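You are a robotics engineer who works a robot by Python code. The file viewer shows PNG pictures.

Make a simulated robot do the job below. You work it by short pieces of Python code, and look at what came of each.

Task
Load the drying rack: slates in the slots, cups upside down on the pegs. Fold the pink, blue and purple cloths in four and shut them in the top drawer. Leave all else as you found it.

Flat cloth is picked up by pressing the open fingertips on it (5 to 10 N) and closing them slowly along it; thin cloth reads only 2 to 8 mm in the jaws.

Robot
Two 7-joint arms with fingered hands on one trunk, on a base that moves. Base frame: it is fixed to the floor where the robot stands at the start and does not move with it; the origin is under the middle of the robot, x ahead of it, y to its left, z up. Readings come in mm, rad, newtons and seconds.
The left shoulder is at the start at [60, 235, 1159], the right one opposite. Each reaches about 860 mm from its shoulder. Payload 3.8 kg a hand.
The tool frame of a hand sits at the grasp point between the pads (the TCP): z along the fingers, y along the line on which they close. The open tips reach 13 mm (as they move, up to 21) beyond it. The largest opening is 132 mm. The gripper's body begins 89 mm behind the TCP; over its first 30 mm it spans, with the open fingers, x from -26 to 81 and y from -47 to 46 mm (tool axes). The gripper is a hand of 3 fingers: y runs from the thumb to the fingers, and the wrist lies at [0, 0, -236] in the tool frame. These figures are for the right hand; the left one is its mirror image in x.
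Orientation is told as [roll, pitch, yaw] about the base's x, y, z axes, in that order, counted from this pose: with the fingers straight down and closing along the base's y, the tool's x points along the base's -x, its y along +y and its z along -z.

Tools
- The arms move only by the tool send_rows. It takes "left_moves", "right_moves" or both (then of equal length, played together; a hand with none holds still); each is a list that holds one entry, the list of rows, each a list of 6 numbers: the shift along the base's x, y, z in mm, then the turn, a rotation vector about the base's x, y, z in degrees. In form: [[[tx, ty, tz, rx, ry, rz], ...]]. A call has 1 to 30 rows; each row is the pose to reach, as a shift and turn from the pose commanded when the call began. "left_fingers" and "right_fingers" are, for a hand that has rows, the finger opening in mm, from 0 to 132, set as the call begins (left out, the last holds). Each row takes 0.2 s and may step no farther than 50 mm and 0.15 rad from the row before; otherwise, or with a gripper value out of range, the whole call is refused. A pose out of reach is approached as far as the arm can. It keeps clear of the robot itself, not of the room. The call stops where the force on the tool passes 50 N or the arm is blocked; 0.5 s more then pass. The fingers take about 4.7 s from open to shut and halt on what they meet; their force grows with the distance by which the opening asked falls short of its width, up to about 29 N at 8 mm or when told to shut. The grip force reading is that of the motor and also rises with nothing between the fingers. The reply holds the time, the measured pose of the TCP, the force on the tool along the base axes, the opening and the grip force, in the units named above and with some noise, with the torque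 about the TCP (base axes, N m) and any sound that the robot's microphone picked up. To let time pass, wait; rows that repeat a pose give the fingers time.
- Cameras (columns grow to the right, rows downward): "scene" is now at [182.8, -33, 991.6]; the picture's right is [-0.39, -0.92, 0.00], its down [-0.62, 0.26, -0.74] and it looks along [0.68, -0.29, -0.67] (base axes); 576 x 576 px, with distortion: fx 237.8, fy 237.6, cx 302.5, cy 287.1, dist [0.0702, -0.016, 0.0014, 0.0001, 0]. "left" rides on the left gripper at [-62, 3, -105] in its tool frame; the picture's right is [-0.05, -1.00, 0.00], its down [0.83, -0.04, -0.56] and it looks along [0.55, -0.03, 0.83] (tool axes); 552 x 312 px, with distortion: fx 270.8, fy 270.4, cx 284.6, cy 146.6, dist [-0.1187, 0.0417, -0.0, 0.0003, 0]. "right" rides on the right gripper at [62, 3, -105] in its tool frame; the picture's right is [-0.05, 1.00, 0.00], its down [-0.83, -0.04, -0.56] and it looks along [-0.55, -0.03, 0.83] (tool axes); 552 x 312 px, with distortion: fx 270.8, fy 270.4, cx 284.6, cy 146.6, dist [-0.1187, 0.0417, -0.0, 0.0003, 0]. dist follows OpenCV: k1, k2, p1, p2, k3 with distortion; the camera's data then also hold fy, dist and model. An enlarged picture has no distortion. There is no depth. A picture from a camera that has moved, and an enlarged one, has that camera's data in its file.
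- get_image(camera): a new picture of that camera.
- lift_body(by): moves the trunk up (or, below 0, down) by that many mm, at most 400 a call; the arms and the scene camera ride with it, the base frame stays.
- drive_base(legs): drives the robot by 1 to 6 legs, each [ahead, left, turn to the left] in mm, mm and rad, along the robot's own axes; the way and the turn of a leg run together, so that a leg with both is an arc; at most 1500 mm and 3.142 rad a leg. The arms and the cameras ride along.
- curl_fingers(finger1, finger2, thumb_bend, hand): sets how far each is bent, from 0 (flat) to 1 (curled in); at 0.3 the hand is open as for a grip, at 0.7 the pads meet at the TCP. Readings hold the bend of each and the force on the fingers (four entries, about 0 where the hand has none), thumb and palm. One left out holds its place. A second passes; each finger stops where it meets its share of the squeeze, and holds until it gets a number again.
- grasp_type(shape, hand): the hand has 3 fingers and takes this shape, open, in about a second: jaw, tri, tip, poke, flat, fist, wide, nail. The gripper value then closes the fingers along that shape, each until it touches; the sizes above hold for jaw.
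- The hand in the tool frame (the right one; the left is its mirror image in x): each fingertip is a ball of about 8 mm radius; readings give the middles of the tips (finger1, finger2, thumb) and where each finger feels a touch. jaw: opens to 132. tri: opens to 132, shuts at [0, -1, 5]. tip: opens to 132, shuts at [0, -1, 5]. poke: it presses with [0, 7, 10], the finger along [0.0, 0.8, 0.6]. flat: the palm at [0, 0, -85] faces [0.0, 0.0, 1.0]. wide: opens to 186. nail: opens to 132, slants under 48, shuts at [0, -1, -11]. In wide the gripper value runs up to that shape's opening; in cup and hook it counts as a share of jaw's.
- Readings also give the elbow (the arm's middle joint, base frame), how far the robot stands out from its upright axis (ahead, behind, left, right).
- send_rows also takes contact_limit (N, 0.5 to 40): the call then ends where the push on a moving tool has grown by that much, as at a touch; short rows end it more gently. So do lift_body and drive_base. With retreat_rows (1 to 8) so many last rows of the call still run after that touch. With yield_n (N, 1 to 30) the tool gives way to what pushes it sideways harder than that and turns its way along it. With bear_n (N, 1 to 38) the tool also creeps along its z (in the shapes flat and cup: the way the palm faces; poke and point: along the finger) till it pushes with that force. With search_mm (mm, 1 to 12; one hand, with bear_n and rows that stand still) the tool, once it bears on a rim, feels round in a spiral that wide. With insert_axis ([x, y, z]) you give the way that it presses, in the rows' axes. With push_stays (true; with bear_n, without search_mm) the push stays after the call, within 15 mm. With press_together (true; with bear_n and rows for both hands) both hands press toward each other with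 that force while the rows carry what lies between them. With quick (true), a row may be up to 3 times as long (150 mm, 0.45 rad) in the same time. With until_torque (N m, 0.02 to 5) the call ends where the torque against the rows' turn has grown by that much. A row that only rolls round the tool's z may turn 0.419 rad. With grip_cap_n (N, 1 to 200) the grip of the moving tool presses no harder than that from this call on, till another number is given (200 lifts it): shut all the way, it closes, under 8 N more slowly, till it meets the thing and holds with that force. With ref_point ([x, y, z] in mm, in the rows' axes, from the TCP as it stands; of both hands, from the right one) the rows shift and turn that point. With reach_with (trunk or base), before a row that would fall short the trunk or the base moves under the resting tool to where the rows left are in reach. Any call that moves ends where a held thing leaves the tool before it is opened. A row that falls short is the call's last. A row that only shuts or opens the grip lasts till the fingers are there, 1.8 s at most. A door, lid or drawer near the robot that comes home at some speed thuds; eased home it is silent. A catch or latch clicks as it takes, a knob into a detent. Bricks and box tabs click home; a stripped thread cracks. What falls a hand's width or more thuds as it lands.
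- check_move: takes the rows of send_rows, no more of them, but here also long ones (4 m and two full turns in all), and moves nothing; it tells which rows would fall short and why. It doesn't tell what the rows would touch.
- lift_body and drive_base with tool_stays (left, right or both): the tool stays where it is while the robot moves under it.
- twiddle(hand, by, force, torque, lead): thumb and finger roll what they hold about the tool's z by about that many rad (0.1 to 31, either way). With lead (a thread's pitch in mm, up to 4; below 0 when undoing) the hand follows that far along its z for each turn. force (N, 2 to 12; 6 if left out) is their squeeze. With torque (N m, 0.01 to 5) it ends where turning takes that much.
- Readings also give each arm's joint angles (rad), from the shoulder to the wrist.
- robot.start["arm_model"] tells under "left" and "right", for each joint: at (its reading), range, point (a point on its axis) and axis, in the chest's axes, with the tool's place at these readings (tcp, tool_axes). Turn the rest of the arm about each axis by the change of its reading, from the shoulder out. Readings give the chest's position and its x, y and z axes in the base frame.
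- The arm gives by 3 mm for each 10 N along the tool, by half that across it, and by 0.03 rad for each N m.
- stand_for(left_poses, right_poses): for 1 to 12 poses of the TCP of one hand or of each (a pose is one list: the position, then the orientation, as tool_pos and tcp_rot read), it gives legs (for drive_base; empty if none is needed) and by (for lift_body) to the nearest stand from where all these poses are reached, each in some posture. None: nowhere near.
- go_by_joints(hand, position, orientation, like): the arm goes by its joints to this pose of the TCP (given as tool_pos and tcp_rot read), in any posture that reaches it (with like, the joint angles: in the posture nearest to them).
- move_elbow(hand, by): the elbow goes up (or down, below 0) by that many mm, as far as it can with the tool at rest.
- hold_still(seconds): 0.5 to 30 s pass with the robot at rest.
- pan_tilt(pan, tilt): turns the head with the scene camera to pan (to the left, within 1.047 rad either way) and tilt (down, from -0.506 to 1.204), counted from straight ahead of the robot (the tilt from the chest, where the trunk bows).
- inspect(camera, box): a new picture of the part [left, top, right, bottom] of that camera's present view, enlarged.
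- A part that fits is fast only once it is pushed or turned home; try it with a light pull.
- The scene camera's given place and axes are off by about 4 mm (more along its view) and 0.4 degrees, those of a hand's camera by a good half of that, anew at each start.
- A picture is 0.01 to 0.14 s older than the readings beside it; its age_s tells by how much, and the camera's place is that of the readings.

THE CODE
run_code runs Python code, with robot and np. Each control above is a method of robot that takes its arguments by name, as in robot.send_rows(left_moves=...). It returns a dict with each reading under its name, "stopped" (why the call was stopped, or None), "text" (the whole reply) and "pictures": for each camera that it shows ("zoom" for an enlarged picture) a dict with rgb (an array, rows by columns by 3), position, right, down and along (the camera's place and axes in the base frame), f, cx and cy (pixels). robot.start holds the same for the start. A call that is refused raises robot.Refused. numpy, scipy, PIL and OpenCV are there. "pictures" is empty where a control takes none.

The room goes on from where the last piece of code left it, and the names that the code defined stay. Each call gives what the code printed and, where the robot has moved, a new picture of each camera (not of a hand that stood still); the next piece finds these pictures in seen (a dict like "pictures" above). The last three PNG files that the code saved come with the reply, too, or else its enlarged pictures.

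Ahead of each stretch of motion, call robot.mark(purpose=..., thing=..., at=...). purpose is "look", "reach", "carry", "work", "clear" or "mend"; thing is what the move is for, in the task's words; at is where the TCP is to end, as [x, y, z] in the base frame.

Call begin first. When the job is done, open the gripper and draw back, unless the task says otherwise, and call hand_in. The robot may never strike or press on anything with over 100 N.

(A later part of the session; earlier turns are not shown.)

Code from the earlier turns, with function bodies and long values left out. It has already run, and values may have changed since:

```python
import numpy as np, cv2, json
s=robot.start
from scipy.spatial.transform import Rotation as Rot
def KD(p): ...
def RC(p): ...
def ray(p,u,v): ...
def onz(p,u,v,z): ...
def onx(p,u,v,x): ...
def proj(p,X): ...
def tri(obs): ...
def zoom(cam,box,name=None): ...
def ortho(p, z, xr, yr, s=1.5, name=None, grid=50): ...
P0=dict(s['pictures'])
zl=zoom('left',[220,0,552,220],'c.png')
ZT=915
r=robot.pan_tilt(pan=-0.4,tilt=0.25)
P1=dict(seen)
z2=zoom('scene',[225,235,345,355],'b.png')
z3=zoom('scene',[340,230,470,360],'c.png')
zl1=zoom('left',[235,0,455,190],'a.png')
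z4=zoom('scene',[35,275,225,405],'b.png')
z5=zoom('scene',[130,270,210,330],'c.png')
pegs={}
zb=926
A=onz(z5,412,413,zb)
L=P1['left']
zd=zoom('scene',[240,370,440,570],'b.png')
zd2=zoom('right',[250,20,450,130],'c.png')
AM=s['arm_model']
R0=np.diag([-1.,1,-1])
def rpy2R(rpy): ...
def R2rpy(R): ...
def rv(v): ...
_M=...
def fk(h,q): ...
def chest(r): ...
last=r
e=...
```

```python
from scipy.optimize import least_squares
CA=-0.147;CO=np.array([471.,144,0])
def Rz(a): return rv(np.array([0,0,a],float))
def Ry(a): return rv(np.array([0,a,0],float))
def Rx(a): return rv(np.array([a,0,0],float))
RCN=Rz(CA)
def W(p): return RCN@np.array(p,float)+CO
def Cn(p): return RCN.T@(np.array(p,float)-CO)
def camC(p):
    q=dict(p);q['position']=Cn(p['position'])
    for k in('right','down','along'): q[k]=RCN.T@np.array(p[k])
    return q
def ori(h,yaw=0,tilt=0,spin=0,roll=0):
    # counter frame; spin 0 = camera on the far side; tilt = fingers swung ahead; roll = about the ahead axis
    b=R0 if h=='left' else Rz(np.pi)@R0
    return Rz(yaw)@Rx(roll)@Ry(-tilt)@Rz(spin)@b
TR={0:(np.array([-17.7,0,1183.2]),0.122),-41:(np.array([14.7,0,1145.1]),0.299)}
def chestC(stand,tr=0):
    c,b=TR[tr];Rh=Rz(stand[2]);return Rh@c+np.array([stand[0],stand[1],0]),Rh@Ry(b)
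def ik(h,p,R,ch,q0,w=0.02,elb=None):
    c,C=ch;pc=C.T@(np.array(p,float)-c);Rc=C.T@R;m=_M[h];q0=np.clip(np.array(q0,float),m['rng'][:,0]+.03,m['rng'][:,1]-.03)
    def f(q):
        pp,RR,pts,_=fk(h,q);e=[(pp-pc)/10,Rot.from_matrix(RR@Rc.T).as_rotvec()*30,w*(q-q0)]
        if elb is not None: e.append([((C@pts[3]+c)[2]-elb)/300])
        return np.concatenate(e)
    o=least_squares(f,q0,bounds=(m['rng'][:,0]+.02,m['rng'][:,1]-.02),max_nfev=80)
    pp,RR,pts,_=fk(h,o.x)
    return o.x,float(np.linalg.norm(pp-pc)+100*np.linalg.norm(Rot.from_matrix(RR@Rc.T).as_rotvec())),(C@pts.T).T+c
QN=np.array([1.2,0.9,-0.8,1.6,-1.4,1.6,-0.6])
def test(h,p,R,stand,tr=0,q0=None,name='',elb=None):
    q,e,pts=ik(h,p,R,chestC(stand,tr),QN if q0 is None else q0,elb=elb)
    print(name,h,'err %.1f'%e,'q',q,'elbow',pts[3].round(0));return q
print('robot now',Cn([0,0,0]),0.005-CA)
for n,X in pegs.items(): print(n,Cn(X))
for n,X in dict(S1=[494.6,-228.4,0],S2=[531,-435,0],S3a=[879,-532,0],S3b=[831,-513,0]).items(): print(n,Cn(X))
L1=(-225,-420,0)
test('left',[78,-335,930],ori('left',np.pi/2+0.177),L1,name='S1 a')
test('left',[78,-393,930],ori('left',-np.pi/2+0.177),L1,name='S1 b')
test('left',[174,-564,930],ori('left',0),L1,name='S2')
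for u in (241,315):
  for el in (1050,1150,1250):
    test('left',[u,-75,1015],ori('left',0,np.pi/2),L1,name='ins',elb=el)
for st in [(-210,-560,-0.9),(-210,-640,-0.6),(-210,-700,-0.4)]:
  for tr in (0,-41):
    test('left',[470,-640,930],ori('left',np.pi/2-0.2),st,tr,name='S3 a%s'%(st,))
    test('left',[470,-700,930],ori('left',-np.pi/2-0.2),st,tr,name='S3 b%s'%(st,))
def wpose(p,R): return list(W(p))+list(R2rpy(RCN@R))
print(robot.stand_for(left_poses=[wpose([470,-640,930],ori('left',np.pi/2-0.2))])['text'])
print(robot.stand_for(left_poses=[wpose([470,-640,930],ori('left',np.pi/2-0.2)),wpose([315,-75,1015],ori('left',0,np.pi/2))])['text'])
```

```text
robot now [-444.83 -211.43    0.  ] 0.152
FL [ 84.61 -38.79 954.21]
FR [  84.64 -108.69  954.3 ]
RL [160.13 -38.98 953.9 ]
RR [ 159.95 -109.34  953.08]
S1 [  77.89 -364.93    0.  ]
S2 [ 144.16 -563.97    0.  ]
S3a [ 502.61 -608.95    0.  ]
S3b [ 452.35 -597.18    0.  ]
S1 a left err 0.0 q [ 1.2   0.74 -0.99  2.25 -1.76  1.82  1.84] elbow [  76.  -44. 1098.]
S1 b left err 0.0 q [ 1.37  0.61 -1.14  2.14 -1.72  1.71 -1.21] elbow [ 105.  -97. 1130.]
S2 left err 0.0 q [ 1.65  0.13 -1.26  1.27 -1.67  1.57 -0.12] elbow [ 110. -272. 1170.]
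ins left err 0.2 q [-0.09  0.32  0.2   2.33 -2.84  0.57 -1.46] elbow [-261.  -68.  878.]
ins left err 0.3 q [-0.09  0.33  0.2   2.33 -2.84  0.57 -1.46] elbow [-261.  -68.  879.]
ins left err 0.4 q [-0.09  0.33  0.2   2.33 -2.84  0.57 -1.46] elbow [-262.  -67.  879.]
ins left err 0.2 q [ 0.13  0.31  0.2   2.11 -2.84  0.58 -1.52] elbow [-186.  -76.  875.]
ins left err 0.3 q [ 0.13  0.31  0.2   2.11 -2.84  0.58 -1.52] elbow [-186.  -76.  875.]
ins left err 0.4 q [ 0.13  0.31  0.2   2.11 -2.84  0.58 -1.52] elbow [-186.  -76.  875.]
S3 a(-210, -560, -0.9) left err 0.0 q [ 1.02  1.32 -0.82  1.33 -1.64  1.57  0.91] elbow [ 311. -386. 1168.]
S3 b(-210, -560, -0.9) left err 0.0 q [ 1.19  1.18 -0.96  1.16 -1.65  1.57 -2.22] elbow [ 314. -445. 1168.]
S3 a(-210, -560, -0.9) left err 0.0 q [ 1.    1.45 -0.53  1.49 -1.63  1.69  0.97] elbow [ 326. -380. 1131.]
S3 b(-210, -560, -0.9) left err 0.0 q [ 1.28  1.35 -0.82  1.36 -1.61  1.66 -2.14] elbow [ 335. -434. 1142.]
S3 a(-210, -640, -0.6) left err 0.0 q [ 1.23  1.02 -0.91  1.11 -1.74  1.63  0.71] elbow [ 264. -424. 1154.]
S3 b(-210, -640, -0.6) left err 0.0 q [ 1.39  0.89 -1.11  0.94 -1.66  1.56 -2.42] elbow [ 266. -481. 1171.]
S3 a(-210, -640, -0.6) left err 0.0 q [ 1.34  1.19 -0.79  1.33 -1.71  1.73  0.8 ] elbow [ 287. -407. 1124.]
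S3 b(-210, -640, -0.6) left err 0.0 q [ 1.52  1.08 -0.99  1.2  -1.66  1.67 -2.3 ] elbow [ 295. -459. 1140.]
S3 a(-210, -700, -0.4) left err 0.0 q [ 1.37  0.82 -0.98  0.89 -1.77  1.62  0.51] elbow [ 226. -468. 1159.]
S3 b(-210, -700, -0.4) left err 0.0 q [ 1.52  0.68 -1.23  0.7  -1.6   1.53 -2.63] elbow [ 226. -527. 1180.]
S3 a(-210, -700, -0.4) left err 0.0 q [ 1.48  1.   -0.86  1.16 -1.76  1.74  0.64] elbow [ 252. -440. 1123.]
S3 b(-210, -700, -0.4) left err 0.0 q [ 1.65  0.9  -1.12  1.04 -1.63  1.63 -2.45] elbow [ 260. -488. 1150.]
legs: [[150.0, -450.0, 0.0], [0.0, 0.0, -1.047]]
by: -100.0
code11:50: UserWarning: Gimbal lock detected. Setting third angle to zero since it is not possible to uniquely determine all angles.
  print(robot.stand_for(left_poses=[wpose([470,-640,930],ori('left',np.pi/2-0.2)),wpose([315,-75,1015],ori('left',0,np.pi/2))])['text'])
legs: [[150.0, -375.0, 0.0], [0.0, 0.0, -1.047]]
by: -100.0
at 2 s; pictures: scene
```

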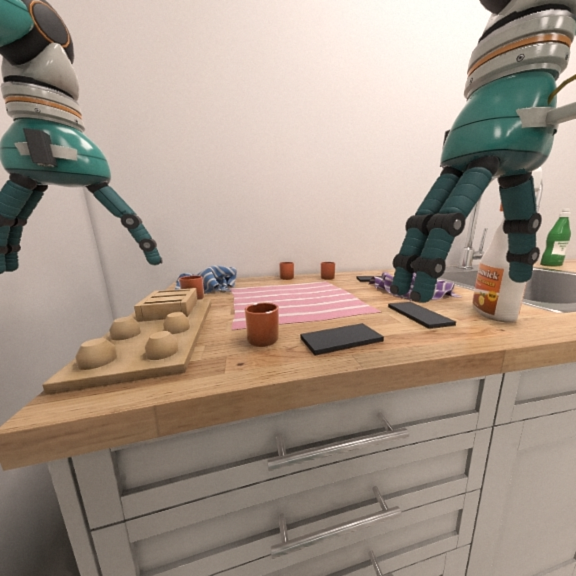

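```python
import warnings;warnings.filterwarnings('ignore')
SC=camC(P1['scene']);SC0=camC(P0['scene'])
print('back',[onz(camC(z2),*uv,ZT) for uv in [(60,205),(400,187),(570,178)]])
print('wall corner',[onx(camC(z4),*uv,625) for uv in [(182,2),(229,222)]])
zb1=zoom('scene',[440,150,576,330],'a.png')
zb2=zoom('right',[0,140,130,312],'b.png')
zb3=zoom('left',[190,0,290,190],'c.png')
```

```text
back [array([ 625.4 , -204.54,  915.  ]), array([ 628.9 , -469.92,  915.  ]), array([ 630.87, -618.97,  915.  ])]
wall corner [array([ 625.  ,  184.95, 1020.64]), array([625.  , 182.8 , 796.81])]
at 2 s; pictures: a.png, b.png, c.png
```

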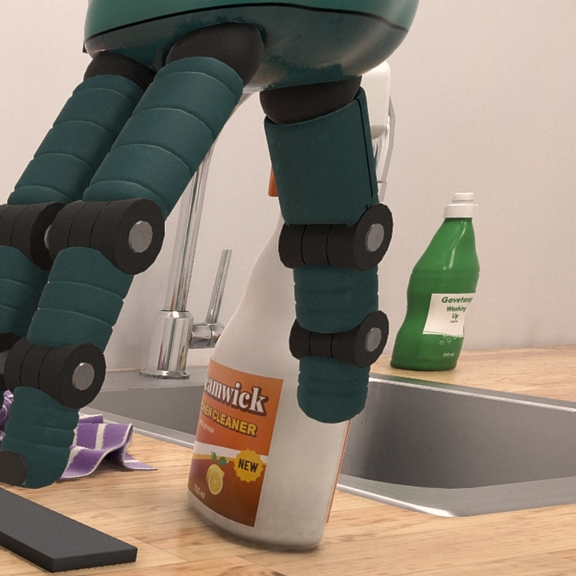

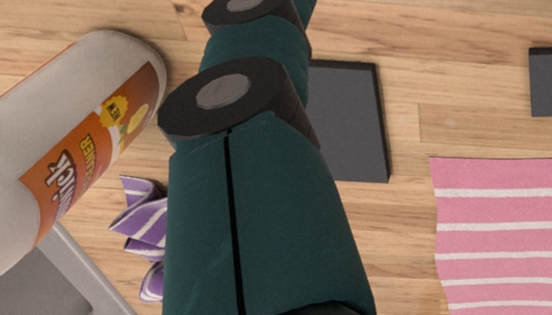

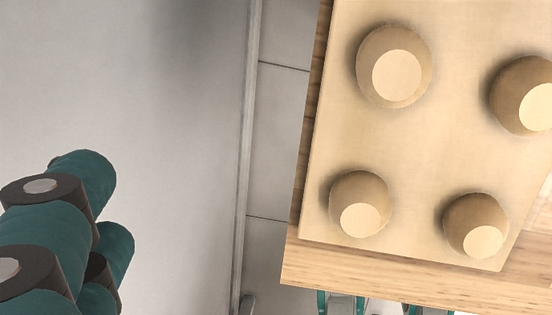

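```python
q=camC(zb1)
print([onz(q,*uv,ZT) for uv in [(190,500),(240,542),(290,550),(322,543)]],'top',onx(q,375,62,110),onx(q,270,185,130))
print('tap',onz(q,163,377,ZT+2),'sink corner',onz(q,450,517,ZT+2))
from scipy.interpolate import PchipInterpolator
from scipy.spatial.transform import Slerp
CMD={}
def upd(r):
    global last
    if 'left_tool_pos' in r: last=r
    return r
def meas(h,r=None):
    r=r or last;return Cn(r[h+'_tool_pos']),RCN.T@rpy2R(r[h+'_tcp_rot'])
def cur(h): return CMD.get(h) or meas(h)
def force(h,r=None): return RCN.T@np.array((r or last)[h+'_wrist_force'])
def tips(h,r=None):
    r=r or last;p,R=meas(h,r);return np.array(r[h+'_fingertips'])@R.T+p
def standC():
    x,y,t=last['robot x, y, heading'];p=Cn([x,y,0]);return np.array([p[0],p[1],t-CA])
def chestNow():
    c,C=chest(last);return Cn(c),RCN.T@C
def st(h,r=None):
    r=r or last;p,R=meas(h,r)
    print(h,'p',p.round(1),'z',R[:,2].round(2),'y',R[:,1].round(2),'F',force(h,r).round(1),'M',(RCN.T@np.array(r[h+'_moment'])).round(2),'open',r[h+'_opening'],'grip',r[h+'_grasp_force'],'elbow',Cn(r[h+'_elbow']).round(0),'q',np.round(r[h+'_joint angles'],2),'stop',r['stopped'])
def dense(h,wps,smooth=True):
    p0,Rr=cur(h);P=[p0];Rs=[Rr]
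    for w in wps:
        P.append(np.array(w[0],float) if w[0] is not None else P[-1]);Rs.append(w[1] if w[1] is not None else Rs[-1])
    return np.array(P),Rs
def plan(paths,step=40,astep=0.12,n=None,smooth=True,ease=True):
    # paths: {hand:[(p,R),...]} with equal numbers of waypoints; gives rows for each hand
    D={h:dense(h,w) for h,w in paths.items()};m=len(next(iter(D.values()))[0])
    seg=np.zeros(m-1)
    for P,Rs in D.values():
        for i in range(m-1):
            seg[i]=max(seg[i],np.linalg.norm(P[i+1]-P[i])/step,Rot.from_matrix(Rs[i+1]@Rs[i].T).magnitude()/astep,1e-3)
    T=np.r_[0,np.cumsum(seg)];N=n or max(1,int(np.ceil(T[-1]*(1.12 if ease else 1))))
    while True:
        x=np.arange(1,N+1)/N
        if ease and N>3:
            v=np.minimum(1,np.minimum(np.arange(1,N+1),np.arange(N,0,-1))/2.0);x=np.cumsum(v)/v.sum()
        t=np.clip(x*T[-1],0,T[-1]);out={};ok=True
        for h,(P,Rs) in D.items():
            pp=PchipInterpolator(T,P)(t) if (smooth and m>2) else np.stack([np.interp(t,T,P[:,k]) for k in range(3)],1)
            RR=Slerp(T,Rot.from_matrix(np.array(Rs)))(t).as_matrix()
            out[h]=(pp,RR);a=np.vstack([P[0],pp]);b=Rot.from_matrix(np.concatenate([[Rs[0]],RR]))
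            if np.linalg.norm(np.diff(a,axis=0),axis=1).max()>49 or (b[1:]*b[:-1].inv()).magnitude().max()>0.147: ok=False
        if ok: return out
        N+=1
def torows(h,pp,RR):
    p0,Rr=cur(h)
    return [[*map(float,RCN@(p-p0)),*map(float,np.degrees(RCN@Rot.from_matrix(R@Rr.T).as_rotvec()))] for p,R in zip(pp,RR)]
def run(pl,fingers=None,hold=0,quiet=False,**kw):
    pl={h:(np.concatenate([a,np.repeat(a[-1:],hold,0)]),np.concatenate([b,np.repeat(b[-1:],hold,0)])) for h,(a,b) in pl.items()}
    N=len(next(iter(pl.values()))[0]);k=int(np.ceil(N/30));ch=int(np.ceil(N/k))
    for i in range(0,N,ch):
        a={}
        for h,(pp,RR) in pl.items():
            a[h+'_moves']=[torows(h,pp[i:i+ch],RR[i:i+ch])]
            if fingers and h in fingers and i==0: a[h+'_fingers']=float(fingers[h])
        r=upd(robot.send_rows(**a,**kw))
        for h,(pp,RR) in pl.items():
            tgt=(pp[i:i+ch][-1],RR[i:i+ch][-1])
            if r['stopped'] or 'bear_n' in kw or 'yield_n' in kw or np.linalg.norm(meas(h)[0]-tgt[0])>8: CMD.pop(h,None)
            else: CMD[h]=tgt
        if r['stopped']: break
    extra=[l for l in r['text'].split('\n') if not l.startswith(('left_','right_','clock','trunk tr','robot x','stands out','chest ','head pan'))]
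    if not quiet:
        for h in pl: st(h)
    if extra: print('  ',' | '.join(extra))
    return r
def mv(h,*wps,f=None,step=40,astep=0.12,n=None,smooth=True,ease=True,**kw):
    return run(plan({h:list(wps)},step,astep,n,smooth,ease),None if f is None else {h:f},**kw)
def chk(pl):
    a={}
    for h,(pp,RR) in pl.items():
        idx=np.unique(np.linspace(0,len(pp)-1,min(30,len(pp))).round().astype(int));a[h+'_moves']=[torows(h,pp[idx],RR[idx])]
    t=robot.check_move(**a)['text'];print(t);return t
def mark(purpose,thing,p): robot.mark(purpose=purpose,thing=thing,at=[float(x) for x in W(p)])
def driveto(u,v,hd=0,**kw):
    s0=standC();dth=hd-s0[2];d=Rz(-s0[2])@np.array([u-s0[0],v-s0[1],0])
    if abs(dth)>1e-3: d=Rz(-dth/2)@d*(dth/2)/np.sin(dth/2)
    r=upd(robot.drive_base(legs=[[float(d[0]),float(d[1]),float(dth)]],**kw));CMD.clear()
    print('stand',standC(),r['stopped'],r['stands out']);return r
pr=Cn([170,-420,1010])
pl=plan({'right':[(pr,None)]});chk(pl)
test('right',pr,cur('right')[1],standC(),q0=last['right_joint angles'])
```

```text
[array([ 164.8 , -722.62,  915.  ]), array([  94.3 , -680.77,  915.  ]), array([  77.03, -697.2 ,  915.  ]), array([  80.62, -727.14,  915.  ])] top [ 110.   -730.33 1187.98] [ 130.   -697.33 1123.67]
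tap [  567.91 -1133.91   917.  ] sink corner [  90.21 -850.2   917.  ]
every row is in reach
right fingertips at the last pose, as now bent (base frame): [[158.0, -347.0, 1004.0], [182.0, -347.0, 1005.0], [170.0, -496.0, 1006.0]]
 right err 0.0 q [-0.47  1.26  0.96  2.49  1.74 -1.96 -0.94] elbow [-433. -772. 1127.]
at 2 s; pictures: scene
```

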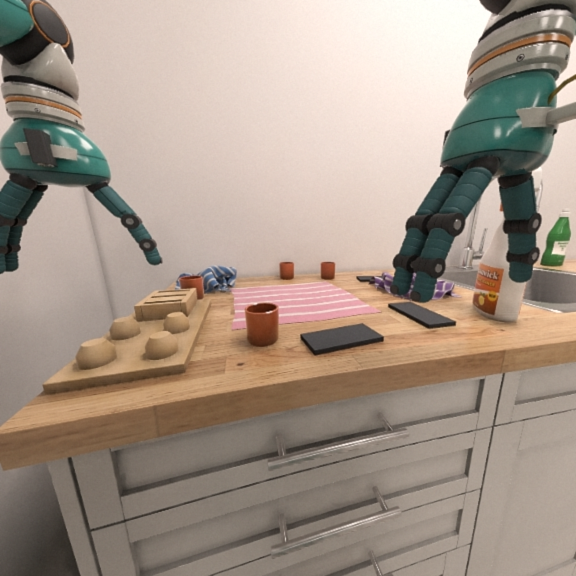

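```python
pr=Cn([180,-480,1000])
mark('clear','right hand away from the spray bottle',pr)
mv('right',(pr,None))
mark('reach','slates',[342,-316,1048])
driveto(-260,-420,0)
st('left');st('right')
```

```text
right p [-196.6 -660.4  999.9] z [ 0.01 -0.   -1.  ] y [-0.15  0.99 -0.  ] F [ 0.2  0.  -0.1] M [ 0.01  0.05 -0.01] open 132.0 grip 0.0 elbow [-448. -682. 1402.] q [ 0.79  2.52 -1.16  2.36  2.05 -0.92 -1.52] stop None
   right joints allow a turn about the tool's z of: [4.538, -1.571]
stand [-260.29 -424.81   -0.01] None [690.0, 280.0, 320.0, 560.0]
left p [ 341.2 -320.1 1048.1] z [ 0. -0. -1.] y [-0.  1. -0.] F [0.1 0.  0.1] M [0.01 0.01 0.  ] open 132.0 grip 0.1 elbow [  84. -169. 1250.] q [ 1.79  0.52 -1.3   0.77 -1.47  1.67 -0.94] stop None
right p [ -84.9 -902.2  999.5] z [ 0.01 -0.01 -1.  ] y [ 0.  1. -0.] F [-0.1 -0.3 -0.2] M [ 0.05 -0.01 -0.01] open 132.0 grip 0.0 elbow [-336. -885. 1402.] q [ 0.79  2.51 -1.16  2.36  2.05 -0.93 -1.52] stop None
at 7 s; pictures: scene, right, left
```

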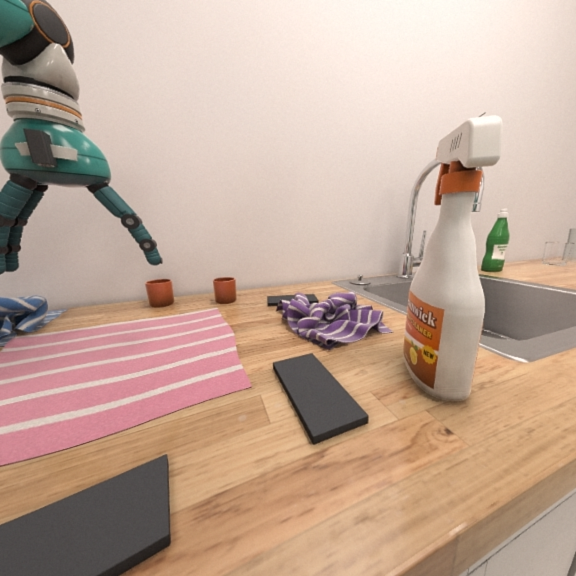

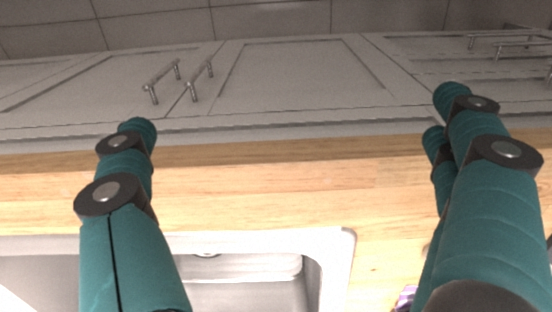

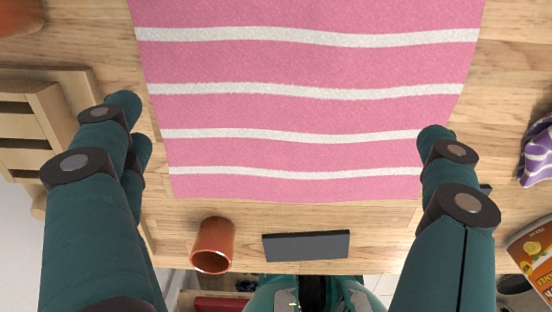

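```python
P2={k:camC(v) for k,v in seen.items()}
def zc(cam,box,name=None): return camC(zoom(cam,box,name))
a1=zc('left',[0,60,130,170],'a.png')
a2=zc('left',[180,200,380,290],'b.png')
a3=zc('scene',[255,280,395,450],'c.png')
```

```text
at 7 s; pictures: a.png, b.png, c.png
```

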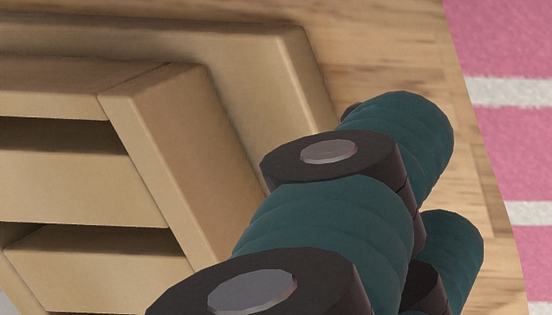

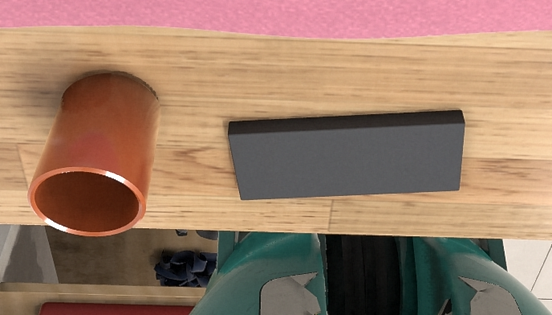

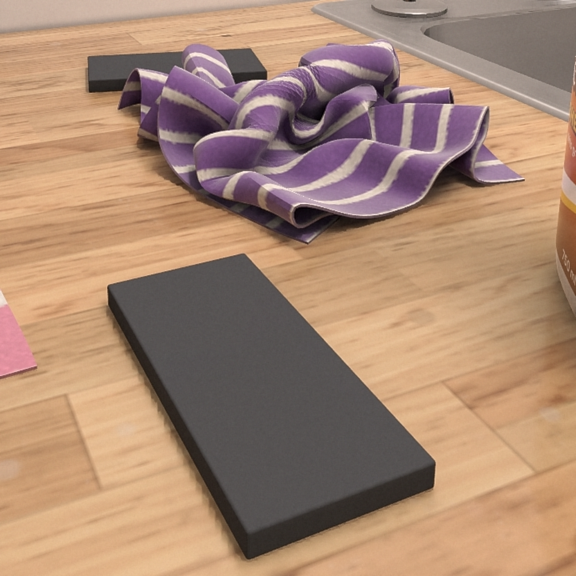

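```python
def rect(pts):
    pts=np.array(pts);c=pts.mean(0);e=[np.linalg.norm(pts[(i+1)%4]-pts[i]) for i in range(4)]
    d=(pts[1]-pts[0])+(pts[2]-pts[3]);print('c',c,'edges',np.round(e,1),'dir01 %.3f'%np.arctan2(d[1],d[0]));return c
for zt in (923,):
    print('S1');rect([onz(a2,*uv,zt) for uv in [(228,135),(465,123),(459,190),(241,199)]])
    print('S2');rect([onz(a3,*uv,zt) for uv in [(248,532),(108,286),(245,254),(435,461)]])
    print('S3',[onz(a3,*uv,zt) for uv in [(87,56),(252,48),(267,68),(88,80)]])
b=onz(a3,248,559,ZT);print('thick',b,onx(a3,248,532,b[0]));b=onz(a3,434,487,ZT);print(b,onx(a3,435,461,b[0]))
for zt in (955,):
    print('slots',[onz(a1,*uv,zt) for uv in [(133,96),(96,95),(110,121),(139,175),(170,227),(50,224),(1,250),(190,267)]])
    q=camC(z5);print([onz(q,*uv,zt) for uv in [(29,329),(397,305),(470,200),(172,217),(77,321),(360,298),(92,315),(360,295),(108,303),(370,284),(143,270),(393,254),(160,257),(400,246),(190,231),(420,217),(205,221),(431,208)]])
print('cupA',onz(a2,88,201,973),onz(a2,29,200,973),onz(a2,147,203,973),onz(a2,111,71,ZT))
ortho(a1,955,(200,400),(-200,0),4,'a.png',10);
```

```text
S1
c [  80.65 -366.09  923.  ] edges [118.2  55.5 117.9  54.4] dir01 -1.444
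S2
c [ 142.13 -560.54  923.  ] edges [119.   56.9 119.1  56.7] dir01 0.003
S3 [array([ 499.56, -603.98,  923.  ]), array([ 471.25, -723.31,  923.  ]), array([ 421.7 , -710.65,  923.  ]), array([ 444.66, -589.92,  923.  ])]
thick [  82.13 -532.4   915.  ] [  82.13 -532.31  923.19]
[  82.41 -588.95  915.  ] [  82.41 -588.58  923.6 ]
slots [array([ 313.29, -115.1 ,  955.  ]), array([ 313.01, -104.46,  955.  ]), array([ 304.83, -104.38,  955.  ]), array([ 286.64, -104.2 ,  955.  ]), array([ 267.48, -105.  ,  955.  ]), array([266.51, -66.44, 955.  ]), array([255.06, -44.43, 955.  ]), array([ 251.38, -104.37,  955.  ])]
[array([225.69, -34.76, 955.  ]), array([ 223.9 , -116.36,  955.  ]), array([ 331.83, -116.79,  955.  ]), array([332.36, -34.91, 955.  ]), array([229.66, -43.66, 955.  ]), array([ 232.5 , -106.14,  955.  ]), array([234. , -45.5, 955. ]), array([ 235.24, -105.58,  955.  ]), array([243.83, -45.91, 955.  ]), array([ 244.89, -105.99,  955.  ]), array([273.75, -44.79, 955.  ]), array([ 273.59, -106.07,  955.  ]), array([286.35, -45.16, 955.  ]), array([ 281.75, -106.33,  955.  ]), array([313.81, -44.85, 955.  ]), array([ 314.  , -105.79,  955.  ]), array([324.9, -45.7, 955. ]), array([ 324.44, -107.01,  955.  ])]
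cupA [ 118.77 -247.4   973.  ] [ 118.18 -222.43  973.  ] [ 118.64 -272.43  973.  ] [ 134.65 -246.58  915.  ]
at 7 s; pictures: a.png
```

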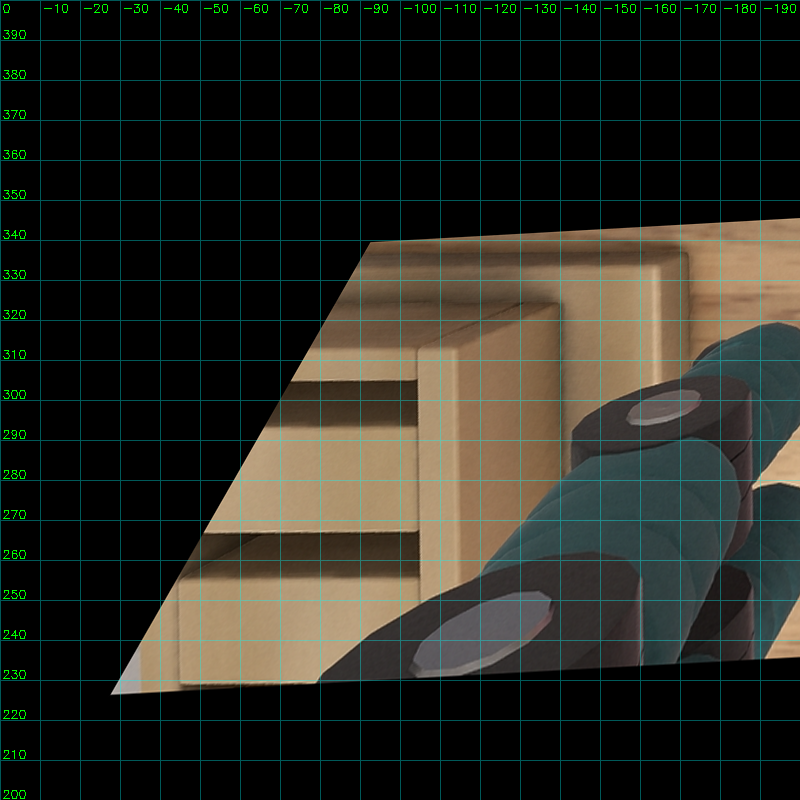

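```python
def simpath(h,pp,RR,q0,ch=None,w=0.05,show=4,elb=None):
    ch=ch or chestNow();q=np.array(q0,float)
    for i,(p,R) in enumerate(zip(pp,RR)):
        q,e,pts=ik(h,p,R,ch,q,w=w,elb=elb)
        if i%show==0 or i==len(pp)-1 or e>2: print(i,'e%.0f'%e,q,'el',pts[3].round(0),'wr',pts[5].round(0),'tcp',p.round(0))
    return q
aS1=-1.444;cS1=np.array([80.6,-366.1]);gS1=cS1+30*np.array([np.cos(aS1),np.sin(aS1)])
RS1=ori('left',aS1)
ch=chestNow()
qf,e,pts=ik('left',[*gS1,1070],RS1,ch,[1.5,1.2,-1.2,1.9,1.5,-1.4,1.9],elb=1280);print(qf,e,pts[3])
q0=np.array(last['left_joint angles'])
for t in np.linspace(0,1,9):
    p,R,pts,_=fk('left',q0+(qf-q0)*t);print((ch[1]@p+ch[0]).round(0))
RI=ori('left',0,np.pi/2)
CMD['left']=(np.array([*gS1,935]),RS1)
pl=plan({'left':[([*gS1,1010],RS1),([200,-200,1100],Slerp([0,1],Rot.from_matrix([RS1,RI]))(0.7).as_matrix()),([295,-78,1075],RI)]});CMD.clear()
simpath('left',*pl['left'],qf,show=2)
```

```text
[ 1.81  0.76 -1.19  1.95  1.84 -1.63  1.73] 9.842797372753155e-05 [  66.4   -98.42 1279.98]
[ 341. -320. 1048.]
[ 328. -469. 1092.]
[ 304. -570. 1191.]
[ 304. -607. 1289.]
[ 330. -600. 1332.]
[ 348. -577. 1295.]
[ 314. -546. 1204.]
[ 215. -490. 1110.]
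[  84. -396. 1070.]
0 e0 [ 1.63  0.7  -1.33  2.01  1.6  -1.49  1.77] el [  76.  -98. 1217.] wr [  84. -396. 1193.] tcp [  84. -396.  957.]
2 e0 [ 1.72  0.76 -1.24  2.04  1.7  -1.53  1.81] el [  70.  -89. 1251.] wr [  76. -388. 1253.] tcp [  85. -395. 1017.]
4 e0 [ 1.72  0.89 -1.19  2.2   1.6  -1.46  1.98] el [  53.  -51. 1262.] wr [  47. -350. 1272.] tcp [  91. -383. 1042.]
6 e0 [ 1.68  1.05 -1.13  2.34  1.47 -1.4   2.11] el [  27.   -7. 1266.] wr [  24. -305. 1279.] tcp [ 105. -358. 1063.]
8 e0 [ 1.6   1.23 -1.08  2.46  1.32 -1.31  2.22] el [ -11.   41. 1263.] wr [   7. -258. 1273.] tcp [ 124. -324. 1079.]
10 e3 [ 0.88  0.66 -0.17  2.49  0.93 -1.99  1.84] el [  -7.  -26. 1025.] wr [  -0. -212. 1259.] tcp [ 148. -284. 1091.]
11 e8 [ 0.78  0.58 -0.04  2.49  0.81 -1.99  1.72] el [-24. -39. 993.] wr [   3. -190. 1249.] tcp [ 160. -263. 1095.]
12 e12 [ 0.7   0.64  0.    2.49  0.78 -1.84  1.72] el [-48. -15. 986.] wr [   4. -170. 1236.] tcp [ 173. -242. 1098.]
13 e12 [ 0.6   0.77  0.    2.49  0.76 -1.63  1.8 ] el [-81.  25. 994.] wr [   4. -152. 1220.] tcp [ 186. -222. 1099.]
14 e9 [ 0.5   0.86  0.    2.49  0.68 -1.44  1.88] el [-112.   51.  998.] wr [   2. -138. 1201.] tcp [ 199. -202. 1100.]
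15 e3 [ 0.4   0.89  0.    2.49  0.57 -1.29  1.96] el [-139.   62.  995.] wr [  -1. -128. 1180.] tcp [ 212. -182. 1099.]
16 e0 [ 0.32  0.83  0.03  2.46  0.46 -1.18  1.96] el [-159.   53.  975.] wr [   5. -117. 1159.] tcp [ 228. -161. 1096.]
18 e0 [ 0.24  0.68  0.07  2.31  0.27 -0.92  1.98] el [-182.   23.  937.] wr [  31.  -94. 1112.] tcp [ 265. -115. 1086.]
20 e0 [ 0.24  0.56  0.11  2.16  0.15 -0.72  2.  ] el [-184.  -10.  914.] wr [  59.  -78. 1075.] tcp [ 295.  -78. 1075.]
at 7 s; pictures: none, as the robot has not moved
```

```python
def gbj(h,p,R,like):
    r=upd(robot.go_by_joints(hand=h,position=[float(x) for x in W(p)],orientation=[float(x) for x in R2rpy(RCN@R)],like=[float(x) for x in like]))
    CMD.pop(h,None);st(h);return r
mark('reach','slate',[*gS1,1050])
qf,e,pts=ik('left',[*gS1,1050],RS1,ch,qf)
r=gbj('left',[*gS1,1050],RS1,qf)
```

```text
left p [  84.1 -395.7 1050.1] z [ 0.  0. -1.] y [0.99 0.12 0.  ] F [ 0.1  0.  -0.2] M [-0.    0.02  0.  ] open 132.0 grip 0.1 elbow [  70.  -98. 1263.] q [ 1.76  0.74 -1.18  1.97  1.79 -1.63  1.75] stop None
at 14 s; pictures: scene, left
```

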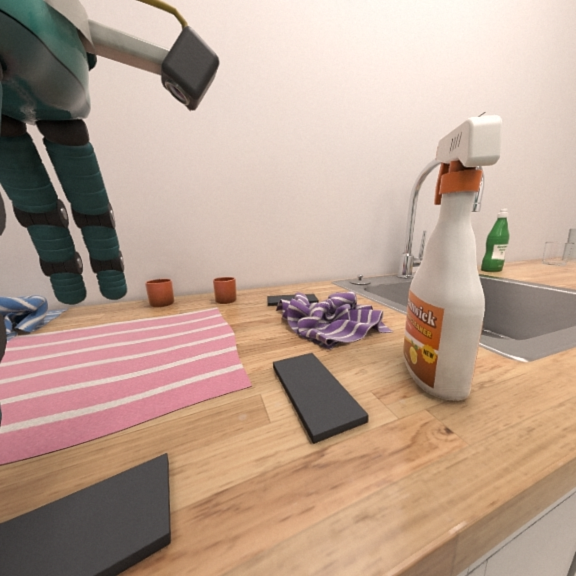

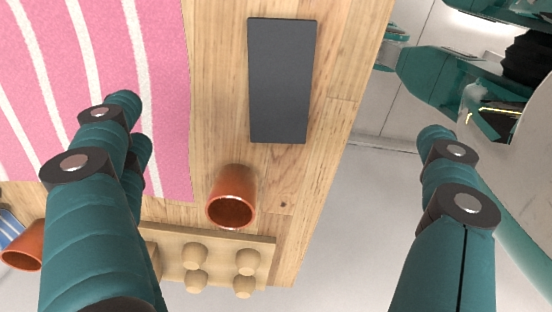

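```python
def S(cam): return camC(seen[cam])
b1=zc('left',[220,5,350,155],'a.png')
print(b1['rgb'].shape)
mark('look','slate and rack',meas('left')[0])
upd(robot.pan_tilt(pan=0.45,tilt=0.4));
```

```text
(315, 552, 3)
at 15 s; pictures: scene, a.png
```

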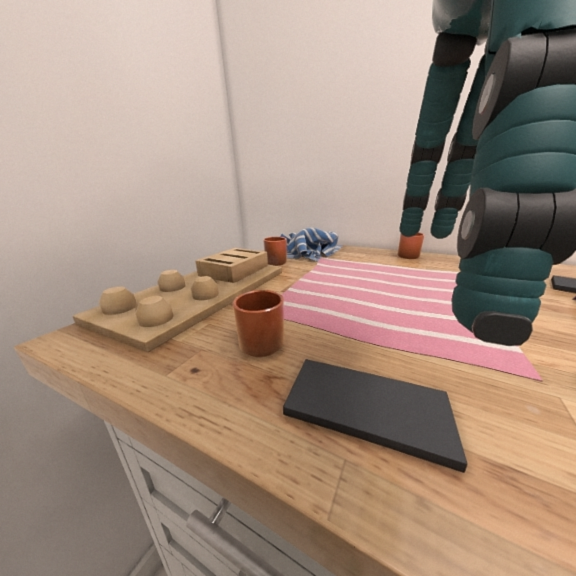

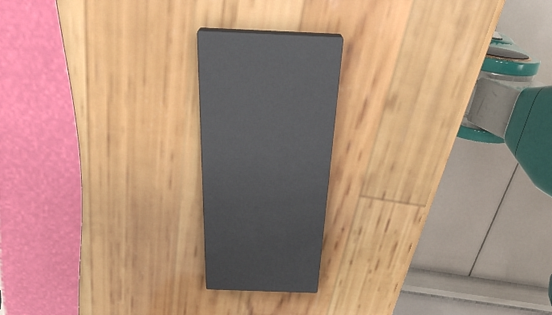

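```python
pts=[onz(b1,*uv,923) for uv in [(206,288),(197,31),(343,37),(318,293)]]
c=rect(pts);d=(pts[1]-pts[0])+(pts[2]-pts[3]);aS1=np.arctan2(d[1],d[0])
gS1=c[:2]+28*np.array([np.cos(aS1),np.sin(aS1)]);RS1=ori('left',aS1);print(gS1)
mark('reach','slate',[*gS1,935])
r=mv('left',([*gS1,952],RS1),f=78,n=8)
print(last['left_fingertips'],tips('left'))
```

```text
c [  82.62 -366.26  923.  ] edges [117.6  56.3 118.5  56.6] dir01 -1.432
[  86.5  -393.99]
left p [  86.9 -394.3  952.3] z [-0.  0. -1.] y [0.99 0.13 0.  ] F [-0.3  0.4 -0.1] M [-0.06 -0.04  0.01] open 76.6 grip 0.0 elbow [  76.  -97. 1210.] q [ 1.61  0.7  -1.33  2.    1.58 -1.5   1.77] stop None
   left joints allow a turn about the tool's z of: [4.712, -1.222]
[[-12.1, 47.5, 4.4], [11.6, 46.8, 4.7], [0.2, -47.4, 4.4]] [[ 135.59 -399.92  947.86]
 [ 131.71 -376.53  947.63]
 [  39.9  -400.48  947.9 ]]
at 17 s; pictures: scene, left
```

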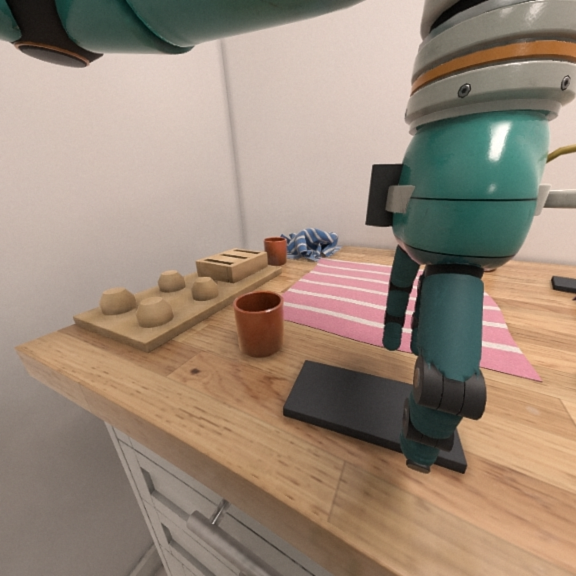

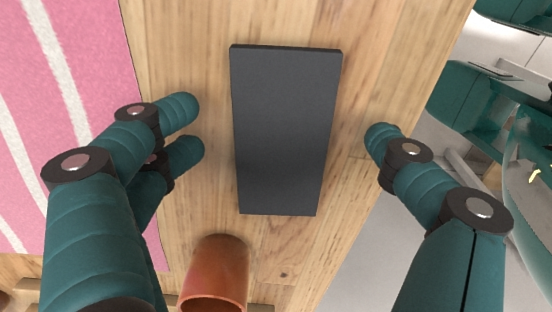

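```python
r=mv('left',([*gS1,922],RS1),n=7,ease=False,contact_limit=4)
print(tips('left'),last['left_finger forces'])
```

```text
left p [  87.  -394.7  927.2] z [ 0.  0. -1.] y [0.99 0.14 0.  ] F [-0.2  0.3  0.4] M [-0.06 -0.03  0.  ] open 76.6 grip 0.1 elbow [  76.  -98. 1194.] q [ 1.57  0.68 -1.36  1.99  1.52 -1.48  1.78] stop stopped in row 7 (left hand): the force on the tool changed by as much as was asked; the commanded pose now lies on the row's line, as far along as the tool got
   left joints allow a turn about the tool's z of: [4.712, -1.222] | stopped in row 7 (left hand): the force on the tool changed by as much as was asked; the commanded pose now lies on the row's line, as far along as the tool got
[[ 135.71 -399.93  922.97]
 [ 131.64 -376.57  922.71]
 [  40.02 -401.26  922.61]] [0.7, 0.1, 0.0, 0.0, 0.0, 0.0]
at 19 s; pictures: scene, left
```

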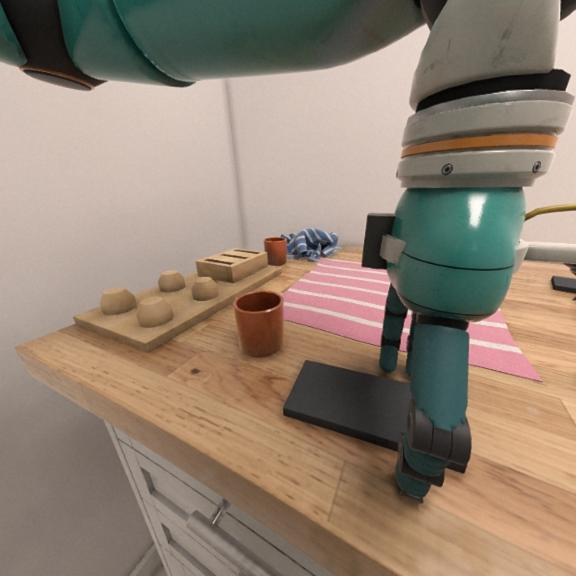

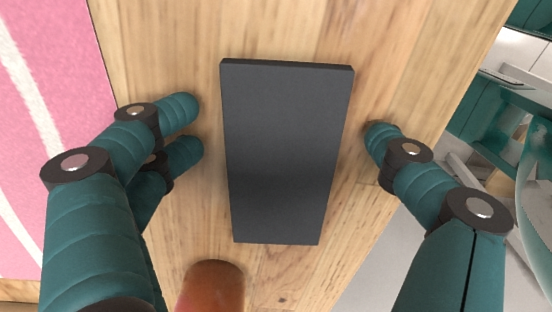

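```python
r=mv('left',(None,None),n=1,hold=5,f=40,bear_n=4,grip_cap_n=20)
print(tips('left'),last['left_finger forces'],last['left_fingertips'])
print([l for l in r['text'].split('\n') if 'touch' in l])
```

```text
left p [  87.1 -394.7  927.3] z [-0.  0. -1.] y [0.99 0.14 0.  ] F [1.3 0.9 4.8] M [-0.04  0.02  0.  ] open 51.8 grip 20.0 elbow [  76.  -98. 1194.] q [ 1.57  0.68 -1.36  1.99  1.52 -1.48  1.78] stop None
   left joints allow a turn about the tool's z of: [4.712, -1.222]
[[ 122.22 -402.44  922.77]
 [ 119.25 -378.41  921.92]
 [  54.63 -398.99  925.3 ]] [10.7, 9.6, 0.0, 0.0, 17.5, 0.0] [[-12.7, 33.7, 4.5], [11.5, 34.2, 5.4], [0.4, -32.7, 2.0]]
['left_touch: [[-12.1, 29.2, 6.0], [11.6, 28.4, 6.4], [-0.3, -28.1, 6.2]]']
at 22 s; pictures: scene, left
```

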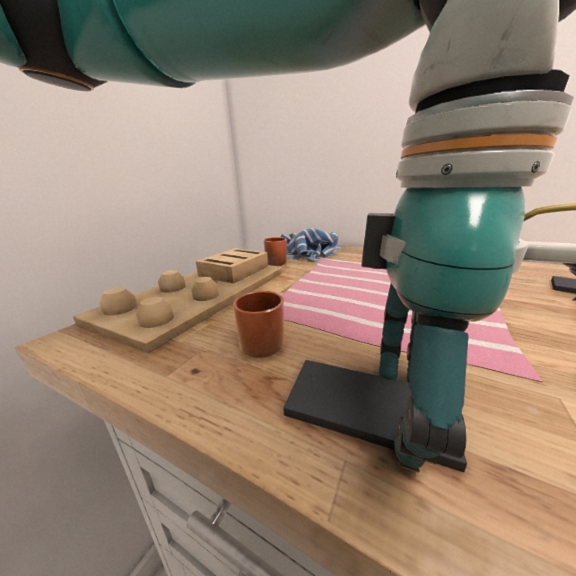

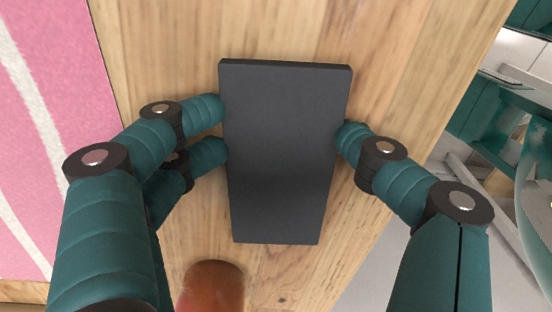

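```python
p,R=meas('left')
mark('carry','slate',[300,-78,1070])
r=mv('left',(p+[0,0,25],RS1),n=5)
print(last['left_finger forces'],last['left_fingertips'],[l for l in r['text'].split('\n') if 'touch' in l])
zc('scene',[270,330,490,500],'a.png');zc('left',[180,40,400,260],'b.png');
```

```text
left p [  86.8 -394.6  951.8] z [ 0.  0. -1.] y [0.99 0.13 0.  ] F [ 0.1 -0.1 -0.2] M [ 0.02  0.01 -0.01] open 34.0 grip 0.1 elbow [  76.  -97. 1208.] q [ 1.61  0.7  -1.32  2.    1.58 -1.5   1.77] stop None
   left joints allow a turn about the tool's z of: [4.712, -1.222]
[0.1, 0.0, 0.0, 0.0, 0.0, 0.0] [[-11.6, 24.3, 3.5], [12.0, 21.9, 4.4], [-0.1, -18.0, 1.6]] []
at 24 s; pictures: scene, left, a.png, b.png
```

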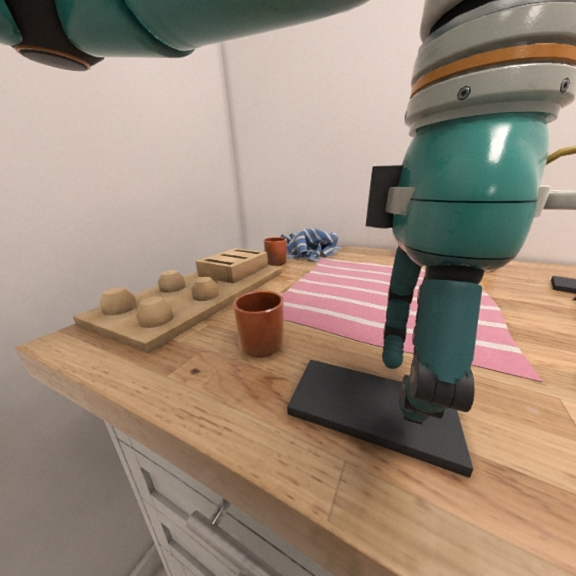

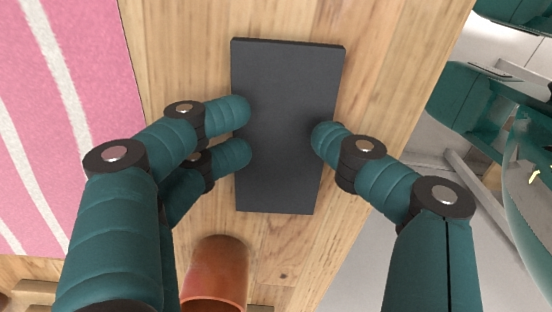

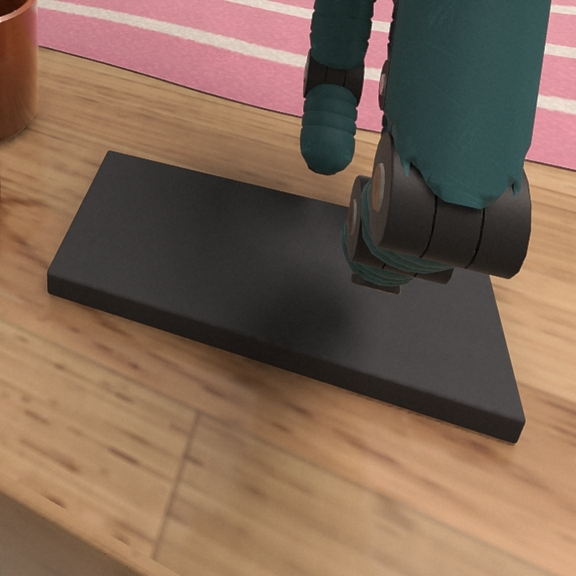

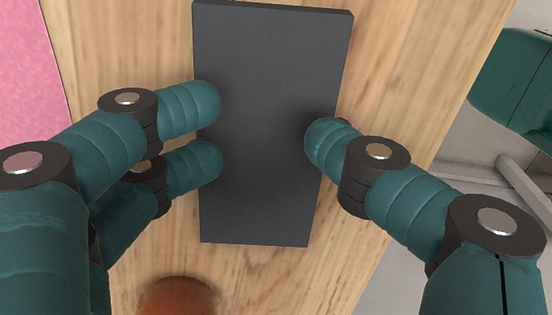

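```python
Lc=S('left')
pts=[onz(Lc,*uv,923) for uv in [(236,211),(231,40),(345,47),(313,214)]]
c=rect(pts);d=(pts[1]-pts[0])+(pts[2]-pts[3]);aS1=np.arctan2(d[1],d[0])
gS1=c[:2]+27*np.array([np.cos(aS1),np.sin(aS1)]);RS1=ori('left',aS1)
Rg=RS1@Rx(-0.02)
print('thumb lower by',-(Rg@np.array([0,-35,4.5]))[2]+(Rg@np.array([0,35,4.5]))[2])
mark('mend','slate',[*gS1,927])
r=mv('left',([*gS1,941],Rg),f=76,n=7,quiet=True)
r=mv('left',([*gS1,926],Rg),n=4,ease=False,contact_limit=4)
r=mv('left',(None,None),n=1,hold=5,f=40,bear_n=7,grip_cap_n=10)
def fin(h): print(last[h+'_finger forces'],last[h+'_fingertips'],last.get(h+'_touch'))
fin('left');print(tips('left'))
```

```text
c [  84.04 -369.66  923.  ] edges [116.9  54.9 116.6  55.1] dir01 -1.459
thumb lower by 1.3999066685333155
   left joints allow a turn about the tool's z of: [4.712, -1.222]
left p [  86.8 -396.2  926.6] z [ 0.02  0.   -1.  ] y [0.99 0.11 0.02] F [-0.6  0.3  2.1] M [-0.03 -0.09  0.01] open 75.2 grip 0.1 elbow [  76.  -99. 1193.] q [ 1.57  0.68 -1.36  2.    1.5  -1.48  1.76] stop stopped in row 4 (left hand): the force on the tool changed by as much as was asked; the commanded pose now lies on the row's line, as far along as the tool got
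   left joints allow a turn about the tool's z of: [4.712, -1.222] | stopped in row 4 (left hand): the force on the tool changed by as much as was asked; the commanded pose now lies on the row's line, as far along as the tool got
left p [  87.  -396.3  926.8] z [ 0.02 -0.   -1.  ] y [0.99 0.11 0.02] F [ 0.6 -1.5  4.4] M [-0.02  0.03  0.03] open 52.8 grip 10.3 elbow [  76.  -99. 1193.] q [ 1.57  0.68 -1.35  2.    1.5  -1.48  1.76] stop None
   left joints allow a turn about the tool's z of: [4.712, -1.222]
[5.0, 5.4, 0.1, 0.0, 11.0, 0.0] [[-12.4, 34.7, 4.2], [11.1, 33.9, 4.2], [-0.3, -34.5, 3.9]] [[-12.8, 32.1, 8.1], [11.4, 29.4, 4.6], [-1.3, -30.3, 6.6]]
[[ 122.9  -404.9   923.23]
 [ 119.55 -381.62  923.14]
 [  52.8  -400.38  922.32]]
at 29 s; pictures: scene, left
```

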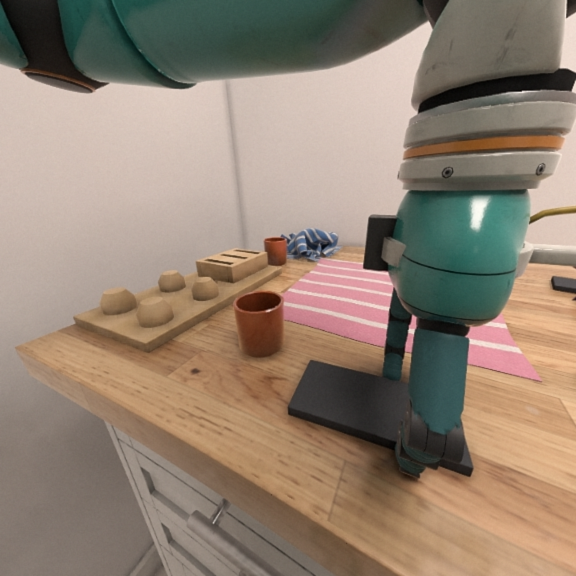

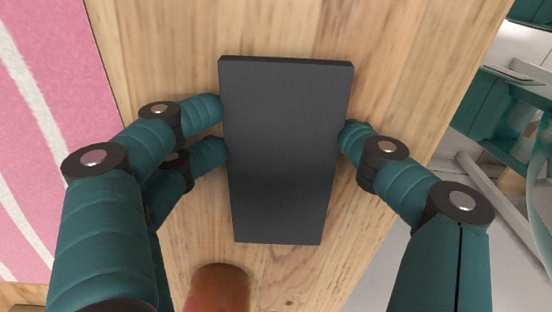

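```python
p,R=meas('left')
r=mv('left',(p+[0,0,12],Rg),n=4)
fin('left')
zc('scene',[270,330,490,500],'a.png');zc('left',[180,40,400,260],'b.png');
```

```text
left p [  86.8 -396.2  936.9] z [ 0.02  0.   -1.  ] y [0.99 0.11 0.02] F [-0.   0.2  0. ] M [-0.04 -0.01  0.  ] open 36.0 grip 0.0 elbow [  76.  -99. 1199.] q [ 1.58  0.68 -1.34  2.    1.52 -1.49  1.76] stop stopped in row 4 (left hand): the held thing left the tool; the commanded pose is now the measured one
   left joints allow a turn about the tool's z of: [4.712, -1.222] | stopped in row 4 (left hand): the held thing left the tool; the commanded pose is now the measured one
[0.0, 0.1, 0.1, 0.1, 0.1, 0.1] [[-11.7, 26.0, 3.8], [12.5, 24.2, 3.3], [0.0, -23.9, 3.9]] None
at 31 s; pictures: scene, left, a.png, b.png
```

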